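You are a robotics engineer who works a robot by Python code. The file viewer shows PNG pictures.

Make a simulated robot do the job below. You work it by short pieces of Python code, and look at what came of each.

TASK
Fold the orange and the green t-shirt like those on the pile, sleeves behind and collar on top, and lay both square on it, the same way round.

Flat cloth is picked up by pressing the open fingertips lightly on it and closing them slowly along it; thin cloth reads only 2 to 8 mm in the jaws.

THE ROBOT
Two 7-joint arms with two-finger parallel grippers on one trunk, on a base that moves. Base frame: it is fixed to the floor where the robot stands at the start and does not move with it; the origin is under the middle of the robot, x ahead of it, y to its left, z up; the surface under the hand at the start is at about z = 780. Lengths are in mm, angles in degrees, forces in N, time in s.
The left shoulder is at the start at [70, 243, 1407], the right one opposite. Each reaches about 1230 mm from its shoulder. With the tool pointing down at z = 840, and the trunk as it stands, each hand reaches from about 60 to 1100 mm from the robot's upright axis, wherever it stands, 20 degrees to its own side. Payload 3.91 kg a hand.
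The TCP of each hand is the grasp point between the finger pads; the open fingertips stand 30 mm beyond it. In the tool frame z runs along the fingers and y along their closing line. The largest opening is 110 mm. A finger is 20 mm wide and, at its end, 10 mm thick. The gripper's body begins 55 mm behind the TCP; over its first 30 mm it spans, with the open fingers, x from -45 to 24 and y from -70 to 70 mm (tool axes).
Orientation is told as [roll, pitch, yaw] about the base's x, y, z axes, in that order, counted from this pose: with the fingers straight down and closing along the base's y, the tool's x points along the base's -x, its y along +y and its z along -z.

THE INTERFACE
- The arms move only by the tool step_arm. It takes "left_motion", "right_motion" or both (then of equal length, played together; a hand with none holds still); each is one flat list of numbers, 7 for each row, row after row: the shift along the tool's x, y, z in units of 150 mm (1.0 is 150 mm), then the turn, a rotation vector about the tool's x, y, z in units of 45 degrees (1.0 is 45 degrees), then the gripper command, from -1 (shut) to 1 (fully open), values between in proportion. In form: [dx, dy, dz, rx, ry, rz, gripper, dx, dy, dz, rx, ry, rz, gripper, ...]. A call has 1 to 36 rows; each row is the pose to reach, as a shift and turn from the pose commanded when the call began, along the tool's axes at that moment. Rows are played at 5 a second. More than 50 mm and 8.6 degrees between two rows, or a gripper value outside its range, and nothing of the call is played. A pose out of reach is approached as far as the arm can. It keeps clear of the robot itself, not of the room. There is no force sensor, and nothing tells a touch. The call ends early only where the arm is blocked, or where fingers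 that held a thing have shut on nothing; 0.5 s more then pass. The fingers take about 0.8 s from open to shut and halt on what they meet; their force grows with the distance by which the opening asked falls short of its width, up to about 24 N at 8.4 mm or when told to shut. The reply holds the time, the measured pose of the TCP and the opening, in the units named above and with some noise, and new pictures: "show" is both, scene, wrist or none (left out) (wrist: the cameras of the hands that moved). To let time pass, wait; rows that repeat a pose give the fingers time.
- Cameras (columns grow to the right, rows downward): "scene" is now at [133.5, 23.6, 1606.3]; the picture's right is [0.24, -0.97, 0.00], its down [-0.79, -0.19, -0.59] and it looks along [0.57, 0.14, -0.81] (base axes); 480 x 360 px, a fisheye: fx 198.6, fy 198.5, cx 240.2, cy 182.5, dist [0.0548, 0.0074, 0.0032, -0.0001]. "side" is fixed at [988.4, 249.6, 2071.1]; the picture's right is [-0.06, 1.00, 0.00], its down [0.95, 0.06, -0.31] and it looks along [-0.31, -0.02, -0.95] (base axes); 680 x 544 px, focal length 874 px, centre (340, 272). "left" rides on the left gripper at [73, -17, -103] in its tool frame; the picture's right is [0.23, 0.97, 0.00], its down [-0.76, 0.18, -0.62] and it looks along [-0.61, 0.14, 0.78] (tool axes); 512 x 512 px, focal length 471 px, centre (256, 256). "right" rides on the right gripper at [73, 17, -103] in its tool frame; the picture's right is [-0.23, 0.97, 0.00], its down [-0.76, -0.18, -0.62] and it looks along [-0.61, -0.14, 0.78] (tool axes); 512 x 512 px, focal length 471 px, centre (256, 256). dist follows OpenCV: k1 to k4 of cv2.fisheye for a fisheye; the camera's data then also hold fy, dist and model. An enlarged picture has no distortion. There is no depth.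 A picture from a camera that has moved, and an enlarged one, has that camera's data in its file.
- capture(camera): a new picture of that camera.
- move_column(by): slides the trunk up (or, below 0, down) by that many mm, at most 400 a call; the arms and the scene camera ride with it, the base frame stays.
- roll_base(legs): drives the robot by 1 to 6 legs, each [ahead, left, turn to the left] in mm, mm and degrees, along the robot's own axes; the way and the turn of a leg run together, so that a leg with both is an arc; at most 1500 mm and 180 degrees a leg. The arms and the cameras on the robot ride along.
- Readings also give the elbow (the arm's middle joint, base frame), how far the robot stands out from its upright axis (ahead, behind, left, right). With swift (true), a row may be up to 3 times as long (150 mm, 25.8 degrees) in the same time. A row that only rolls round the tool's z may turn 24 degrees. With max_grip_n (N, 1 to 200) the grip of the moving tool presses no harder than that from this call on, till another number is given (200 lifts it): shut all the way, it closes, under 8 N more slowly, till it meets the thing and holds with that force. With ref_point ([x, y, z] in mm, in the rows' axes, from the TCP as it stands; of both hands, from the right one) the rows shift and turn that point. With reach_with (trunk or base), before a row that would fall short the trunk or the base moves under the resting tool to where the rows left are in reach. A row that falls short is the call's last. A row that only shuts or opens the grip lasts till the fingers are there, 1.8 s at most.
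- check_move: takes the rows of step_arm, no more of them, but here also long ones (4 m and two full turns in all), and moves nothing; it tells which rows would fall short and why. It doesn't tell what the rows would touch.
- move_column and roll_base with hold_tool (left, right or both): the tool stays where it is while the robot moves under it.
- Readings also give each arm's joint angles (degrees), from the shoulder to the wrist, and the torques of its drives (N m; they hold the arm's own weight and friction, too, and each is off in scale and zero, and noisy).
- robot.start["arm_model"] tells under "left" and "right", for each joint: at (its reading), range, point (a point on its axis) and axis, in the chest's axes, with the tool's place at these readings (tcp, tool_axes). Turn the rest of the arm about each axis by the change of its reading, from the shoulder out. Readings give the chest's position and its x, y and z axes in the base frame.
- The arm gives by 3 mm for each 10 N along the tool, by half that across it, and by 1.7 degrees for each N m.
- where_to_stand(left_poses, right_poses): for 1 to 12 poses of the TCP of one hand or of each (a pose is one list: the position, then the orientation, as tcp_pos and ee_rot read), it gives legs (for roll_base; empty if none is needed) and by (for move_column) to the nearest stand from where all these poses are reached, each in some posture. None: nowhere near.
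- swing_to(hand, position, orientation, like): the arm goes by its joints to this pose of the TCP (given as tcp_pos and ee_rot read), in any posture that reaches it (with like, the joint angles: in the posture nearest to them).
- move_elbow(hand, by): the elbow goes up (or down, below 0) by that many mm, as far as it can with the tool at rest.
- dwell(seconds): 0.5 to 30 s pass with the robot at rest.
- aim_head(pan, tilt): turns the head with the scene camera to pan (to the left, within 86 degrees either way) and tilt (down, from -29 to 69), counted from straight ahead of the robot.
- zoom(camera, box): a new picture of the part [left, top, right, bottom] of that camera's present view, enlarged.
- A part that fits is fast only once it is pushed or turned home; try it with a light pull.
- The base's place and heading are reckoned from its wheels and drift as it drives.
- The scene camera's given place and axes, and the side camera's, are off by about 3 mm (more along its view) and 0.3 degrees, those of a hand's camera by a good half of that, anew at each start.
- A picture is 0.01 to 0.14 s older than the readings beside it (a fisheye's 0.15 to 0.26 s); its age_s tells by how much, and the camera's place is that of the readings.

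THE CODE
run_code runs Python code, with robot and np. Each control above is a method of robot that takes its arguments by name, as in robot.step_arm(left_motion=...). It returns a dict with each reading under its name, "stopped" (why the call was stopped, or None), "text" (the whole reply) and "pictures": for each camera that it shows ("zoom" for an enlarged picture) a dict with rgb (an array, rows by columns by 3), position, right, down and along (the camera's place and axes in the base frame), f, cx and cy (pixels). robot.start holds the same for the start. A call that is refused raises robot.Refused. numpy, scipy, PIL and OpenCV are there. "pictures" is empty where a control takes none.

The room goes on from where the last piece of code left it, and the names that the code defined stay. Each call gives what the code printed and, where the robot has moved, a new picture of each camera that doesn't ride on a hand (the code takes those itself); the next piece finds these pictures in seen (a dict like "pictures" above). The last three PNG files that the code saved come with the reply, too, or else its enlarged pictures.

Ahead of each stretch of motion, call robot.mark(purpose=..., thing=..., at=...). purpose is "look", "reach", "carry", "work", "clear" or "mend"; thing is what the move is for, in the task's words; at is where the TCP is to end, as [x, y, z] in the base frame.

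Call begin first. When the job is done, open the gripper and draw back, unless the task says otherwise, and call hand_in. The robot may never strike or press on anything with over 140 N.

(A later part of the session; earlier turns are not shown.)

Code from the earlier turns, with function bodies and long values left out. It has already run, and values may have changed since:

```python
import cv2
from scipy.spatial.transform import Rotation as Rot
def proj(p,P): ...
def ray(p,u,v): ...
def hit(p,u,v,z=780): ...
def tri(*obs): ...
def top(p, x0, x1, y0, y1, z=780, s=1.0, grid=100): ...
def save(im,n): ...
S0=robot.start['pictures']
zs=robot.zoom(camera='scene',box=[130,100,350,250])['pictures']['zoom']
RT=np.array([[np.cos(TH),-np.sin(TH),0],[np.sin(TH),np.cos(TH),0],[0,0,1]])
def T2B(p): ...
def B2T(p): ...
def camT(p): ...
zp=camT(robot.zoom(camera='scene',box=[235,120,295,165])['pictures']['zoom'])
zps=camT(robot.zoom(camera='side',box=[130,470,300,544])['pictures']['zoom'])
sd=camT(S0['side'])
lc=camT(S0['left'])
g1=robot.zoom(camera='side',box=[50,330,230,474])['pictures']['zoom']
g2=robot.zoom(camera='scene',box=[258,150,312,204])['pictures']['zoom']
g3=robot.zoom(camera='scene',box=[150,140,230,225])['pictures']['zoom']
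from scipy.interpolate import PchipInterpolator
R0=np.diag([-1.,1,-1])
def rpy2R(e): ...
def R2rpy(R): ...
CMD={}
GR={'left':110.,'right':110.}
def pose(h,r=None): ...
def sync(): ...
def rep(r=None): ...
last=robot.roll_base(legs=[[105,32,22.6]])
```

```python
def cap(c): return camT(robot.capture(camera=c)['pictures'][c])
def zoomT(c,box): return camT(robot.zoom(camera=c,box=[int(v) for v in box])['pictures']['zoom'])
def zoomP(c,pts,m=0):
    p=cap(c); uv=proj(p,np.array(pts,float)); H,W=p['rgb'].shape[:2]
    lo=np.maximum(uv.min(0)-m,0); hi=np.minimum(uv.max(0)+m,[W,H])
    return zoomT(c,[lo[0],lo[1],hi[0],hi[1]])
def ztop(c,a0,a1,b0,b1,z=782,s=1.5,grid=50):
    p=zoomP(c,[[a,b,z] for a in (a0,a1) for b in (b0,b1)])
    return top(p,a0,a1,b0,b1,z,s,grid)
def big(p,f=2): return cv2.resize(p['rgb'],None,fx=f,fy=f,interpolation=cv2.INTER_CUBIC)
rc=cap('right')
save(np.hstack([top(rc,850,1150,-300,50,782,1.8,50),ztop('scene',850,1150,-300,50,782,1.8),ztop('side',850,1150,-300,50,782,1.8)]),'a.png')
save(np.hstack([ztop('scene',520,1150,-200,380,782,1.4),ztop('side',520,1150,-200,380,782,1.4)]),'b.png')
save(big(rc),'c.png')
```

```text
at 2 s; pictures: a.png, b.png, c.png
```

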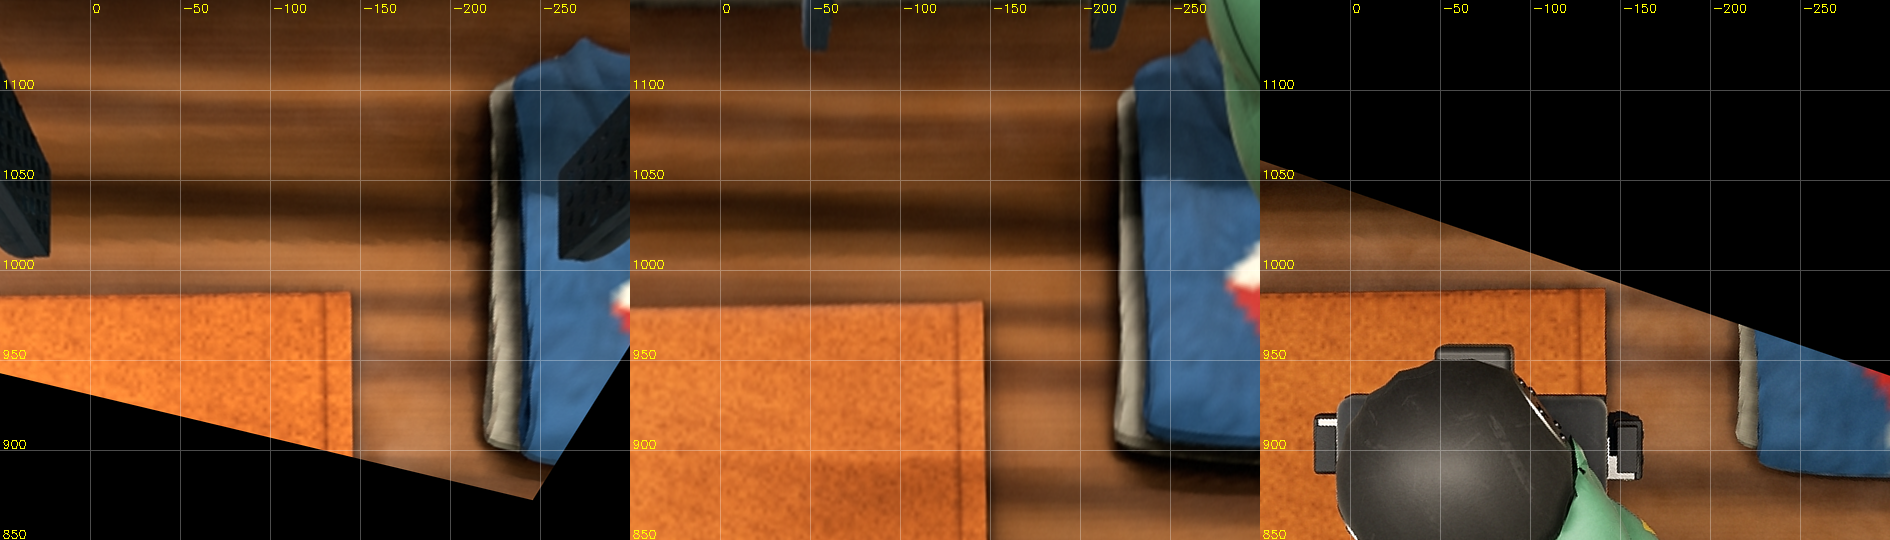

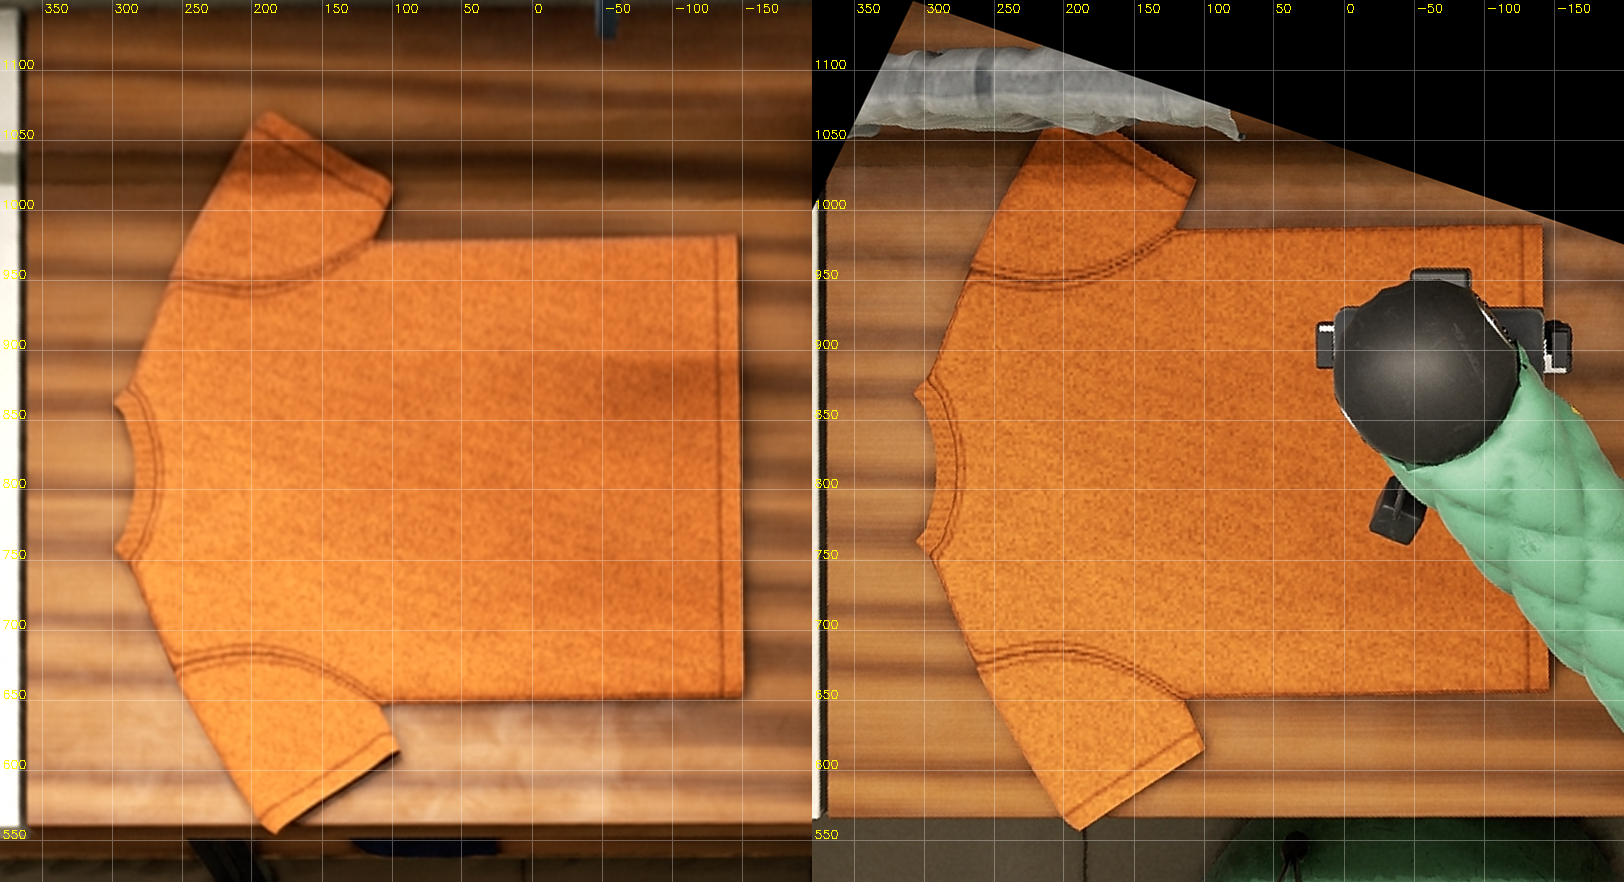

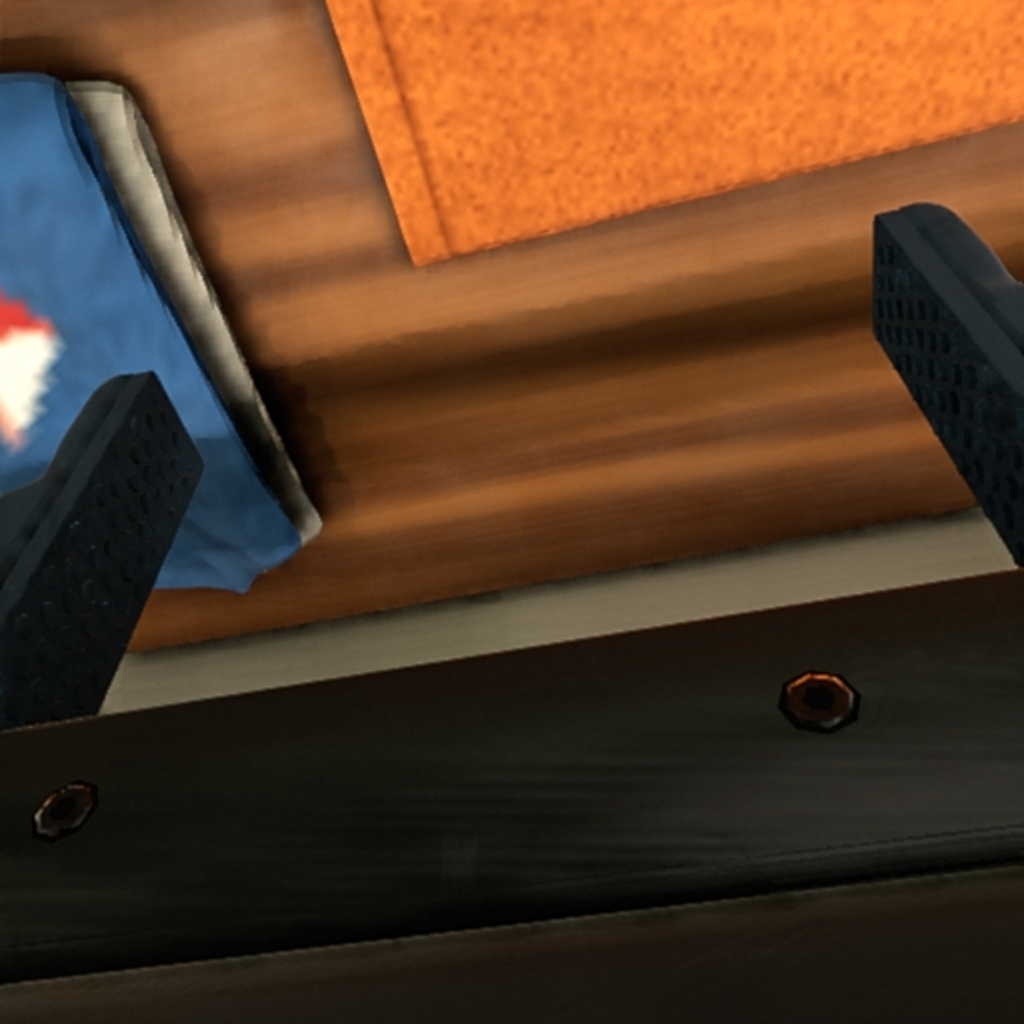

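```python
def W(tip,e,g):  # waypoint by fingertip centre (table axes), rpy (table axes), opening mm
    R=rpy2R(e) if np.shape(e)==(3,) else np.array(e)
    return (np.array(tip,float),R,float(g))
def curW(h):
    p,R=CMD[h]; return (p+30*R[:,2],R,GR[h])
def tipnow(h):
    p,R=pose(h); return p+30*R[:,2]
def sample(h,wps,ts,ease=True):
    w=[curW(h)]+list(wps); t=np.array([0]+list(ts),float)
    Rr=w[0][1]
    Y=np.array([np.r_[a,Rot.from_matrix(R@Rr.T).as_rotvec(),g] for a,R,g in w])
    if ease:
        t=np.r_[-1,t,t[-1]+1]; Y=np.vstack([Y[0],Y,Y[-1]])
    f=PchipInterpolator(t,Y,axis=0)
    return [(y[:3],Rot.from_rotvec(y[3:6]).as_matrix()@Rr,y[6]) for y in f(np.arange(1,int(ts[-1])+1))]
def torows(h,seq):
    p0,Rc=CMD[h]; rows=[]; pp,Rp=p0,Rc; md=ma=0
    for a,R,g in seq:
        p=a-30*R[:,2]
        md=max(md,np.linalg.norm(p-pp)); ma=max(ma,np.degrees(Rot.from_matrix(Rp.T@R).magnitude())); pp,Rp=p,R
        rows+=list(Rc.T@(p-p0)/150)+list(np.degrees(Rot.from_matrix(Rc.T@R).as_rotvec())/45)+[float(np.clip(g/55-1,-1,1))]
    return [float(v) for v in rows],md,ma
def play(L=None,R=None,check=False,quiet=False,**kw):
    global last
    seqs={h:s for h,s in (('left',L),('right',R)) if s is not None}
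    n=max(len(s) for s in seqs.values())
    seqs={h:s+[s[-1]]*(n-len(s)) for h,s in seqs.items()}
    args={}
    for h,s in seqs.items():
        args[h+'_motion'],md,ma=torows(h,s)
        if check: print(h,'rows',n,'max step %.1f mm %.1f deg'%(md,ma))
    if check:
        print(robot.check_move(**args)['text']); return
    last=robot.step_arm(**args,**kw)
    for h,s in seqs.items():
        a,Rr,g=s[-1]; CMD[h]=(a-30*Rr[:,2],Rr); GR[h]=g
    if last['stopped']:
        print('STOPPED',last['text']); sync()
    if not quiet:
        print('t',last['clock'])
        for h in ('left','right'):
            p,Rr=pose(h)
            print(h,'tip',np.round(tipnow(h),1),'err',np.round(tipnow(h)-curW(h)[0],1),np.round(R2rpy(Rr),1),'open',last[h+'_opening'],'elb',np.round(B2T(last[h+'_elbow'])),'q',np.round(last[h+'_joint angles']).astype(int).tolist(),'tau',last[h+'_joint torques'])
    return last
def go(L=None,R=None,ts=None,tsR=None,**kw):
    return play(sample('left',L,ts) if L else None, sample('right',R,tsR or ts) if R else None,**kw)
def mark(p,thing,at): robot.mark(purpose=p,thing=thing,at=[float(v) for v in T2B(at)])
Lw=[W([900,300,890],[0,-20,0],60),W([1050,178,806],[0,-25,0],44)]
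Rw=[W([955,-103,890],[0,-12,0],60),W([984,-112,806],[0,-20,0],44)]
go(Lw,Rw,[11,18],check=True)
```

```text
left rows 18 max step 48.0 mm 2.5 deg
right rows 18 max step 17.0 mm 1.5 deg
every row is in reach
at 2 s; pictures: scene, side
```

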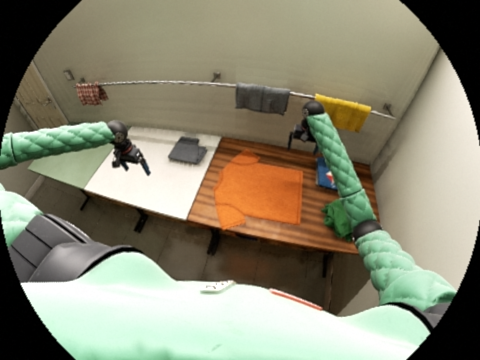

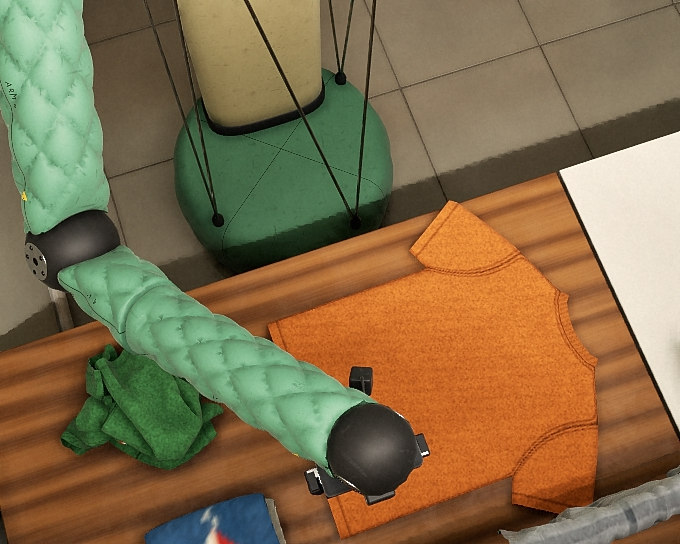

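```python
Lw[-1]=W([1046,180,800],[0,-25,0],44); Rw[-1]=W([983,-112,800],[0,-20,0],44)
mark('reach','orange t-shirt, far sleeve and hem corner',[1033,180,827])
go(Lw,Rw,[11,18])
def hands(f=1.5,n='c.png'):
    global lc,rc
    lc=cap('left');rc=cap('right')
    save(np.hstack([big(lc,f)[::-1,::-1],big(rc,f)[::-1,::-1]]).copy(),n)
hands()
save(np.hstack([top(lc,950,1120,80,280,782,3,20),top(rc,900,1070,-210,-10,782,3,20)]),'a.png')
```

```text
t 7.0
left tip [1043.6  179.9  802.4] err [-2.4 -0.1  2.4] [  0.1 -24.8  -0.3] open 44.2 elb [ 507.  429. 1011.] q [36, 22, -43, 77, 24, -72, 34] tau [41.42, 7.31, 6.86, 13.52, -0.01, 0.25, -0.06]
right tip [ 982.3 -112.7  801.6] err [-0.7 -0.7  1.6] [  0.4 -20.1  -0.1] open 44.2 elb [ 486. -401.  993.] q [34, 21, -44, 84, 25, -79, 38] tau [48.94, 3.56, 6.96, 13.04, -0.33, 0.94, 0.19]
at 7 s; pictures: scene, side, c.png, a.png
```

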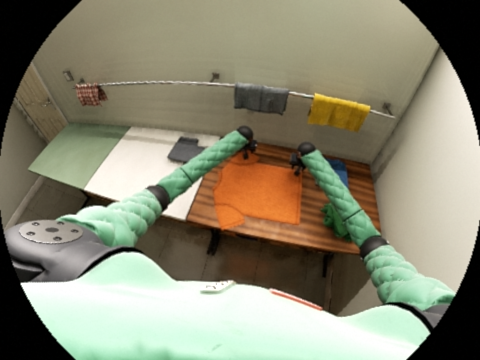

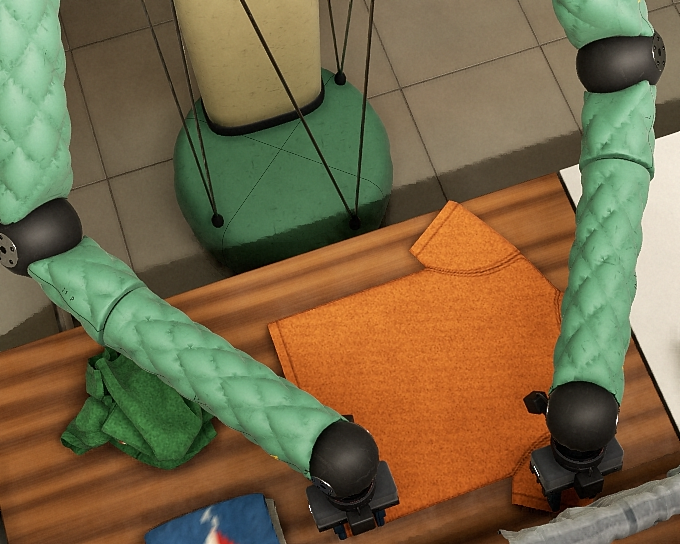

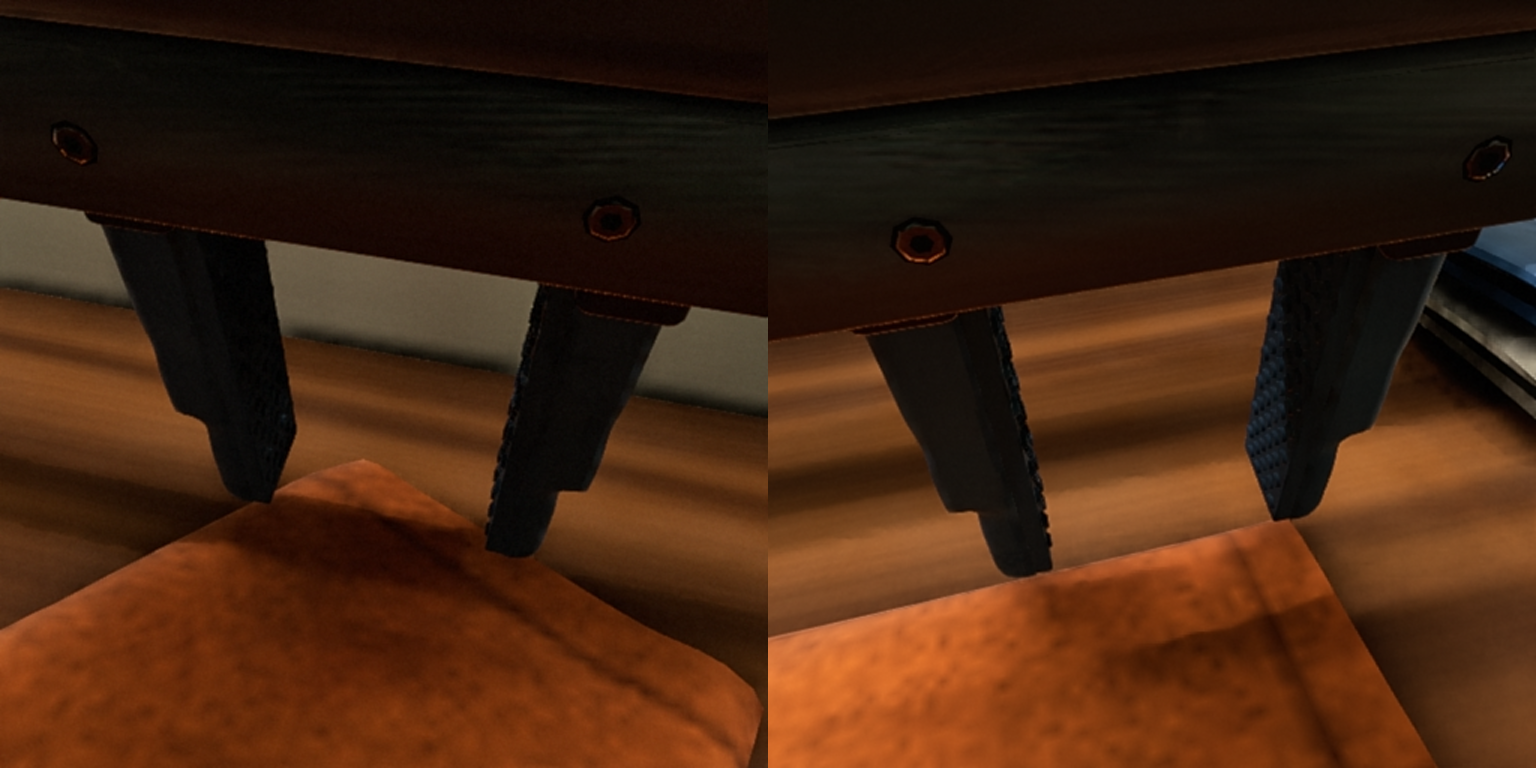

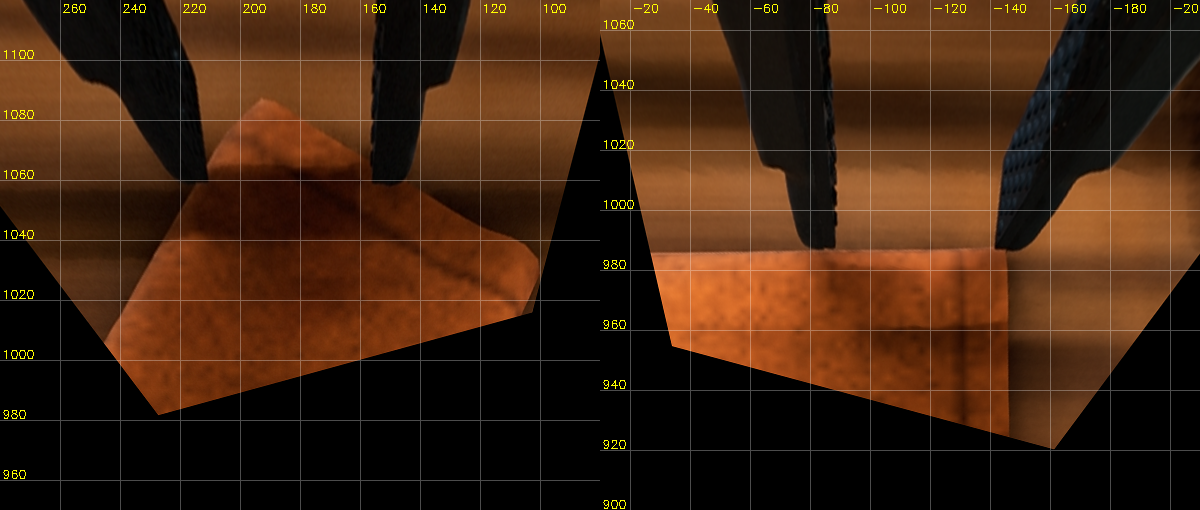

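```python
go([W([1046,183,780.5],[0,-25,0],44)],[W([984,-112,780.5],[0,-20,0],44)],[4])
hands()
```

```text
t 8.0
left tip [1043.   182.   786.1] err [-3.  -1.   5.6] [ -0.  -25.   -0.3] open 43.9 elb [ 504.  425. 1007.] q [36, 22, -43, 76, 24, -70, 34] tau [35.99, 10.44, 4.36, 7.98, 0.0, -0.46, 0.0]
right tip [ 983.3 -113.6  785.4] err [-0.7 -1.6  4.9] [  0.3 -20.2  -0.1] open 43.9 elb [ 487. -399.  993.] q [34, 20, -45, 82, 25, -77, 38] tau [45.75, 1.39, 6.57, 10.93, 0.15, 0.5, -0.12]
at 8 s; pictures: scene, side, c.png
```

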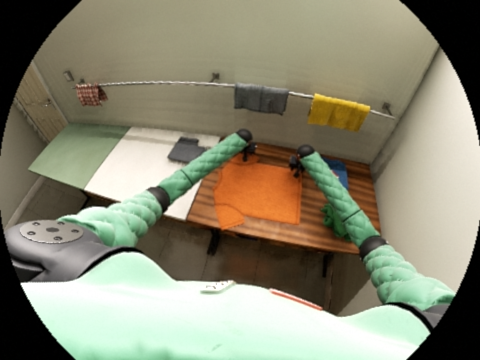

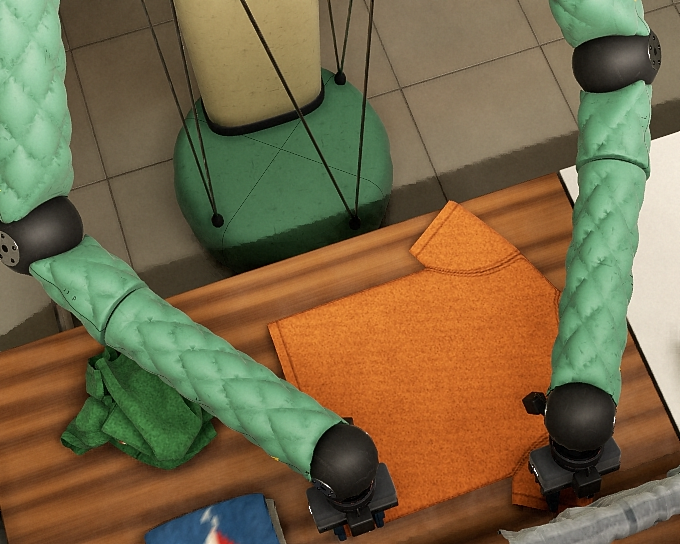

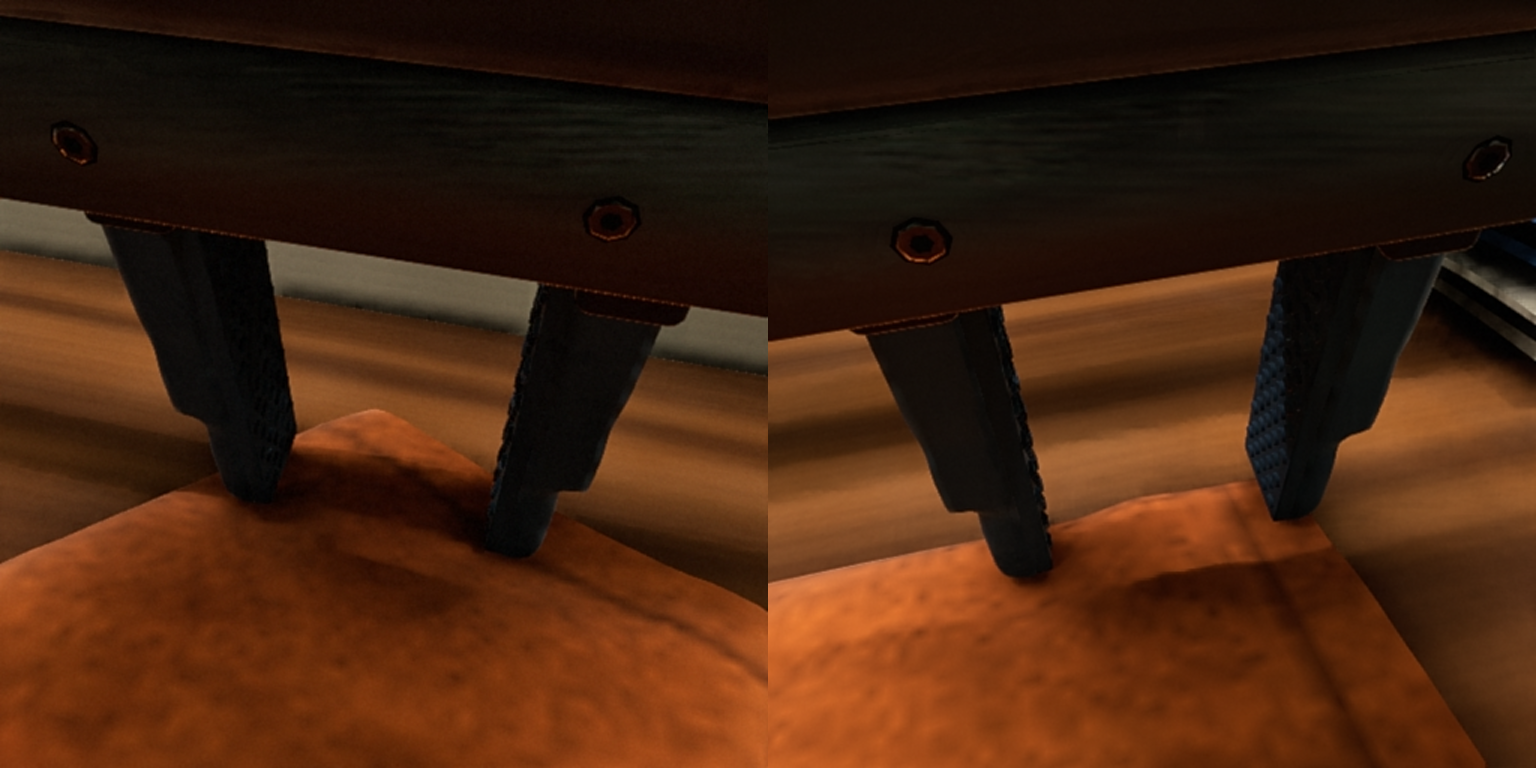

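```python
def close(hs=('left','right'),step=5,**kw):
    n=int(np.ceil((max(GR[h] for h in hs)-12)/step)); S={}
    for h in hs:
        a,R,g=curW(h); S[h]=[(a,R,x) for x in np.linspace(g,12,n+1)[1:]]+[(a,R,0)]
    return play(S.get('left'),S.get('right'),**kw)
mark('work','orange t-shirt, pinch far sleeve and hem corner',CMD['left'][0])
close()
hands()
```

```text
t 16.3
left tip [1043.6  182.   786.2] err [-2.4 -1.   5.7] [  0.1 -25.3  -0.1] open 4.4 elb [ 504.  425. 1007.] q [36, 21, -43, 76, 24, -70, 34] tau [34.63, 10.57, 3.19, 8.5, -0.02, -0.36, 0.04]
right tip [ 983.2 -112.9  785.4] err [-0.8 -0.9  4.9] [  0.1 -20.4  -0.2] open 4.7 elb [ 486. -398.  993.] q [34, 20, -45, 82, 24, -78, 38] tau [42.67, 2.93, 7.09, 11.31, -0.08, 0.37, 0.07]
at 16 s; pictures: scene, side, c.png
```

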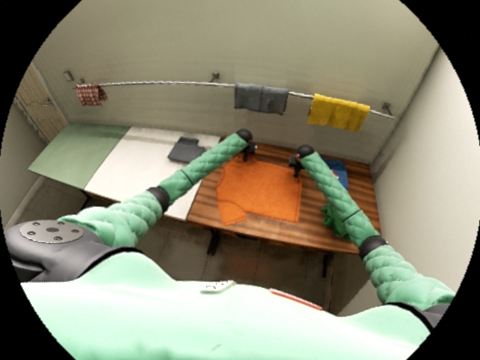

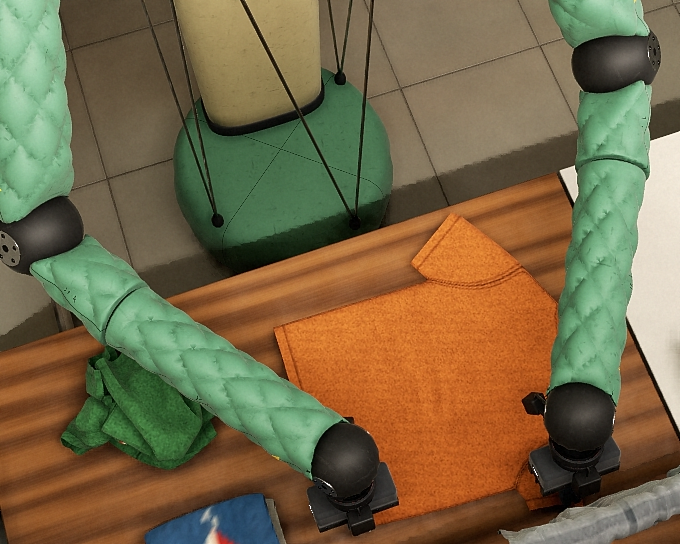

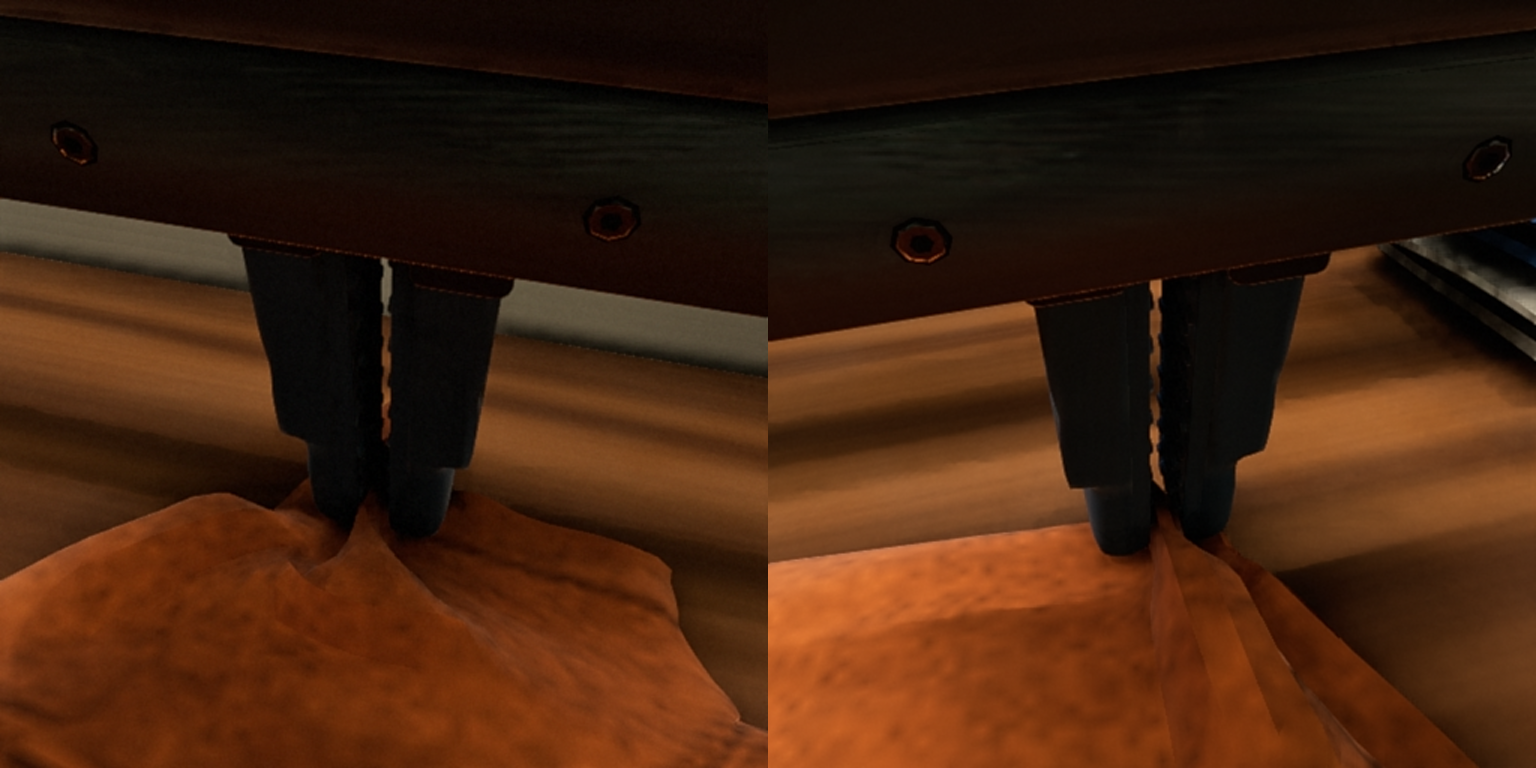

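```python
print(CMD,GR)
save(np.hstack([ztop('scene',520,1150,-200,380,782,1.4),ztop('side',520,1150,-200,380,782,1.4)]),'b.png')
```

```text
{'left': (array([1033.32145215,  183.        ,  807.68923361]), array([[-9.06307787e-01,  1.20092195e-17,  4.22618262e-01],
       [-1.33302794e-17,  1.00000000e+00, -1.70642034e-19],
       [-4.22618262e-01,  5.78827369e-18, -9.06307787e-01]])), 'right': (array([ 973.7393957 , -112.        ,  808.69077862]), array([[-9.39692621e-01,  1.12699075e-17,  3.42020143e-01],
       [-1.21130912e-17,  1.00000000e+00, -3.29439649e-19],
       [-3.42020143e-01,  4.45249321e-18, -9.39692621e-01]]))} {'left': 0, 'right': 0}
at 16 s; pictures: b.png
```

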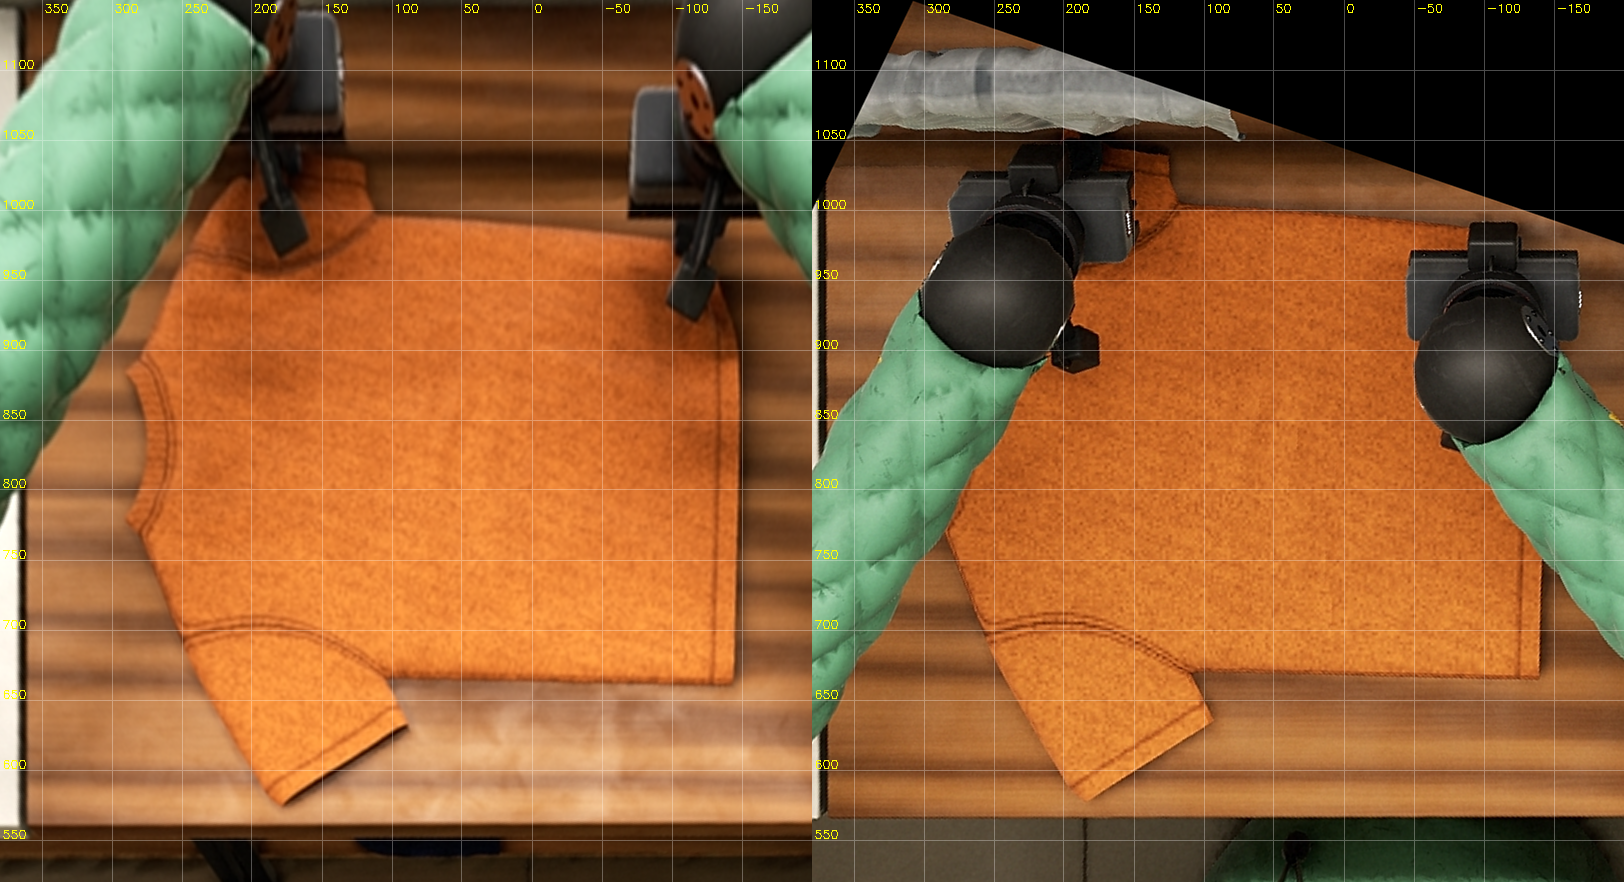

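```python
def arc(h,end,e_end,H,n=14,g=0):
    a0,Ra,_=curW(h); end=np.array(end,float); Rb=rpy2R(e_end); rv=Rot.from_matrix(Rb@Ra.T).as_rotvec(); out=[]
    for i in range(1,n+1):
        t=i/n; t=0.5*t+0.5*(3*t*t-2*t**3); s=(1-np.cos(np.pi*t))/2
        p=a0+(end-a0)*s; p[2]+=H*np.sin(np.pi*t)
        out.append((p,Rot.from_rotvec(rv*t).as_matrix()@Ra,g))
    return out
mark('work','orange t-shirt, fold far side in',[780,176,820])
play(arc('left',[803,176,798],[0,-40,0],100,16),arc('right',[858,-108,797],[0,-40,0],52,16))
hands()
save(np.hstack([ztop('scene',520,1150,-200,380,782,1.4),ztop('side',520,1150,-200,380,782,1.4)]),'b.png')
```

```text
t 19.9
left tip [799.7 175.9 800.3] err [-3.3 -0.1  2.3] [  0.1 -39.8  -0.1] open 4.4 elb [305. 536. 961.] q [12, 34, -44, 112, 2, -69, 53] tau [21.78, 16.18, 3.66, 12.97, -0.63, 0.17, 0.17]
right tip [ 856.8 -108.9  799.4] err [-1.2 -0.9  2.4] [ -0.2 -40.1   0.1] open 4.4 elb [ 360. -466.  952.] q [19, 28, -47, 104, 2, -69, 52] tau [32.91, 7.37, 8.34, 12.48, -0.67, 0.88, 0.18]
at 20 s; pictures: scene, side, c.png, b.png
```

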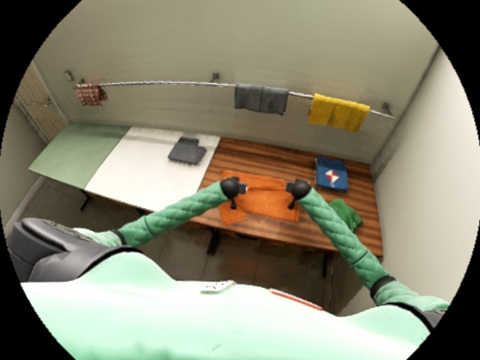

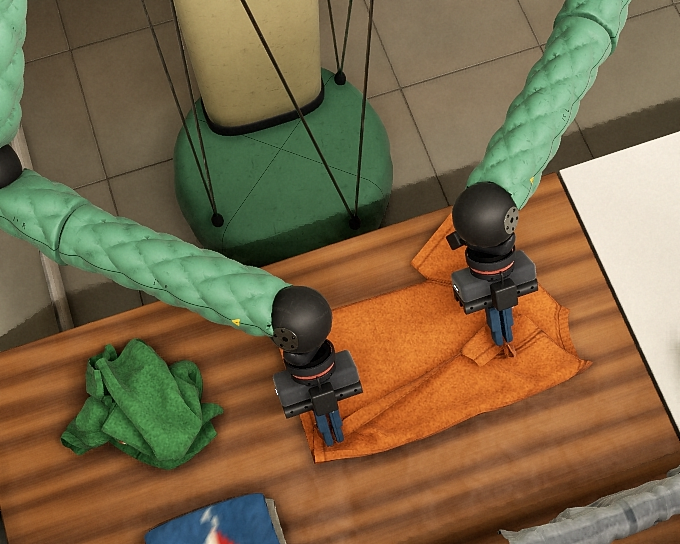

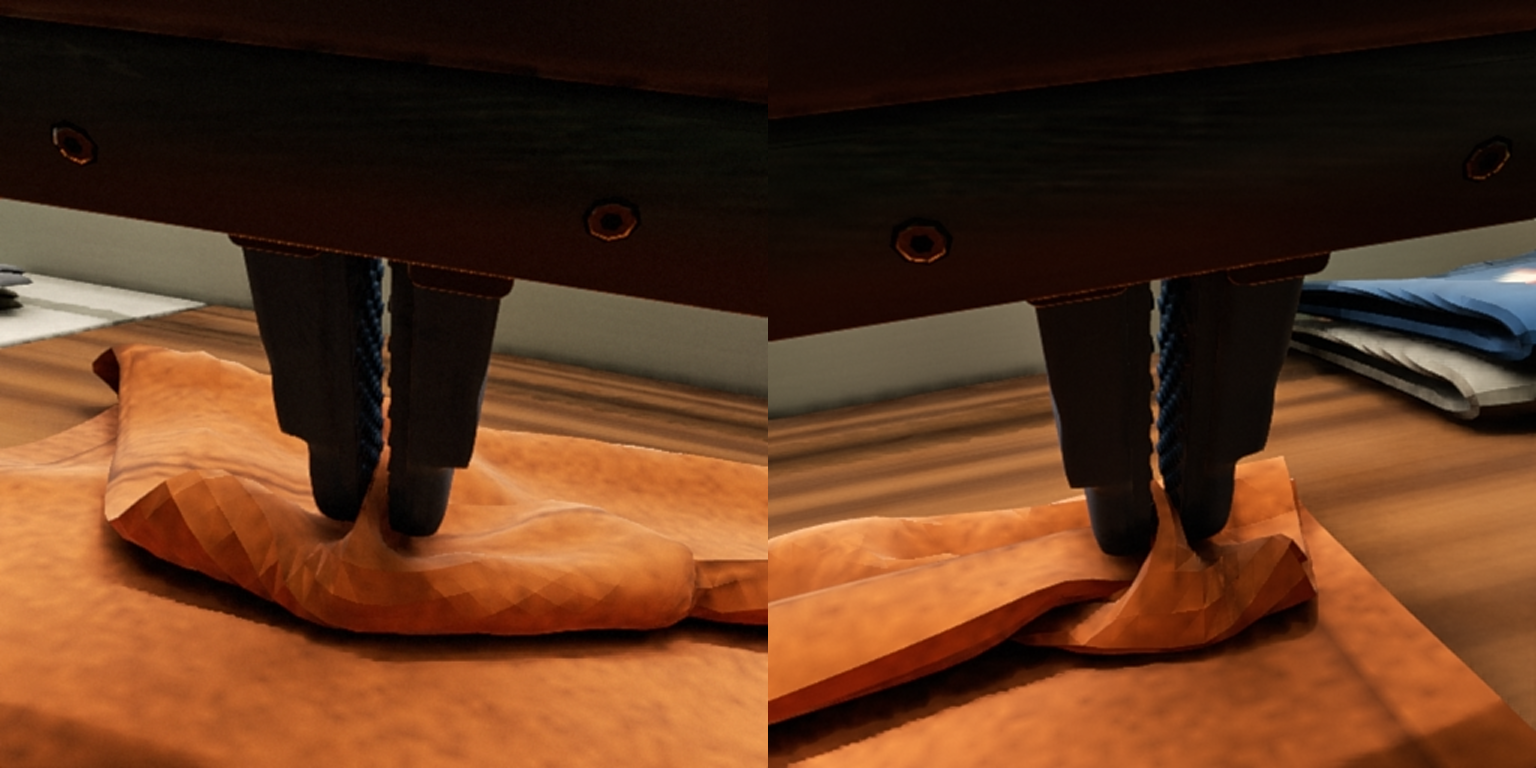

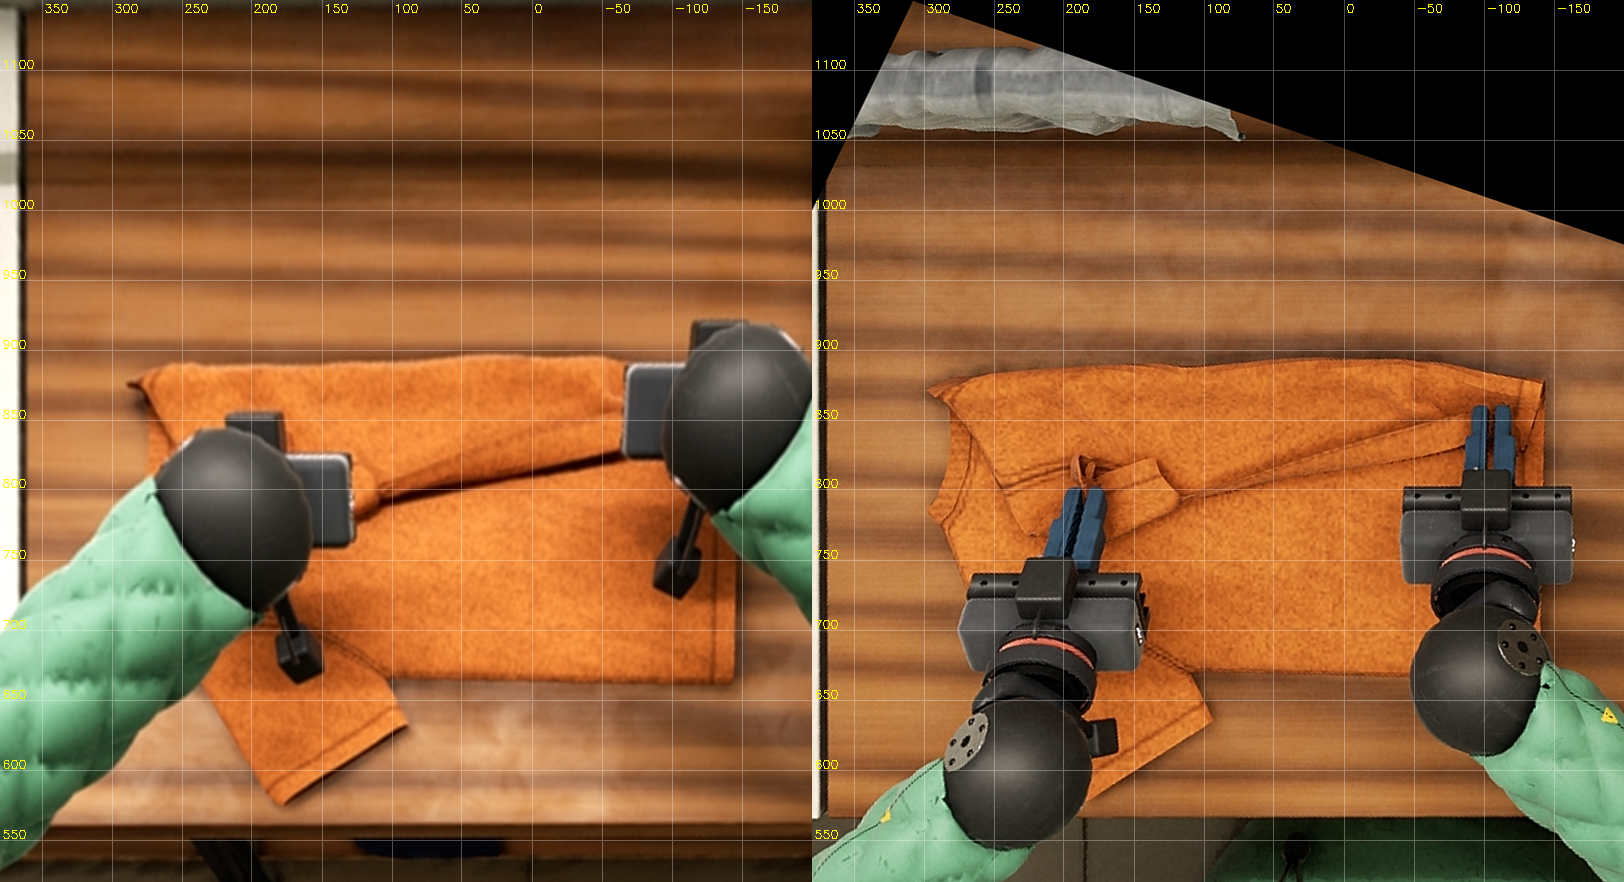

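```python
mark('mend','orange t-shirt, move the far fold out',[862,176,830])
go([W([850,176,862],[0,-48,0],0),W([935,177,885],[0,-55,0],0),W([915,177,850],[0,-55,0],0),W([884,176,812],[0,-52,0],0)],
   [W([900,-108,830],[0,-48,0],0),W([958,-109,832],[0,-55,0],0),W([944,-109,824],[0,-55,0],0),W([926,-108,812],[0,-52,0],0)],[4,9,13,17])
hands()
def both(a0=520,a1=1150,b0=-200,b1=380,s=1.4,z=784,n='b.png'):
    save(np.hstack([ztop('scene',a0,a1,b0,b1,z,s),ztop('side',a0,a1,b0,b1,z,s)]),n)
both()
```

```text
t 24.1
left tip [881.8 176.  814.1] err [-2.2 -0.   2.1] [ -0.1 -52.1   0.2] open 4.2 elb [331. 512. 955.] q [15, 31, -43, 105, -8, -58, 56] tau [24.05, 15.88, 5.43, 14.75, -0.79, 0.56, 0.14]
right tip [ 925.1 -109.   814.3] err [-0.9 -1.   2.3] [  0.2 -52.1   0. ] open 4.4 elb [ 376. -449.  951.] q [21, 26, -46, 99, -8, -59, 55] tau [35.81, 5.72, 7.36, 14.56, -0.98, 1.17, -0.02]
at 24 s; pictures: scene, side, c.png, b.png
```

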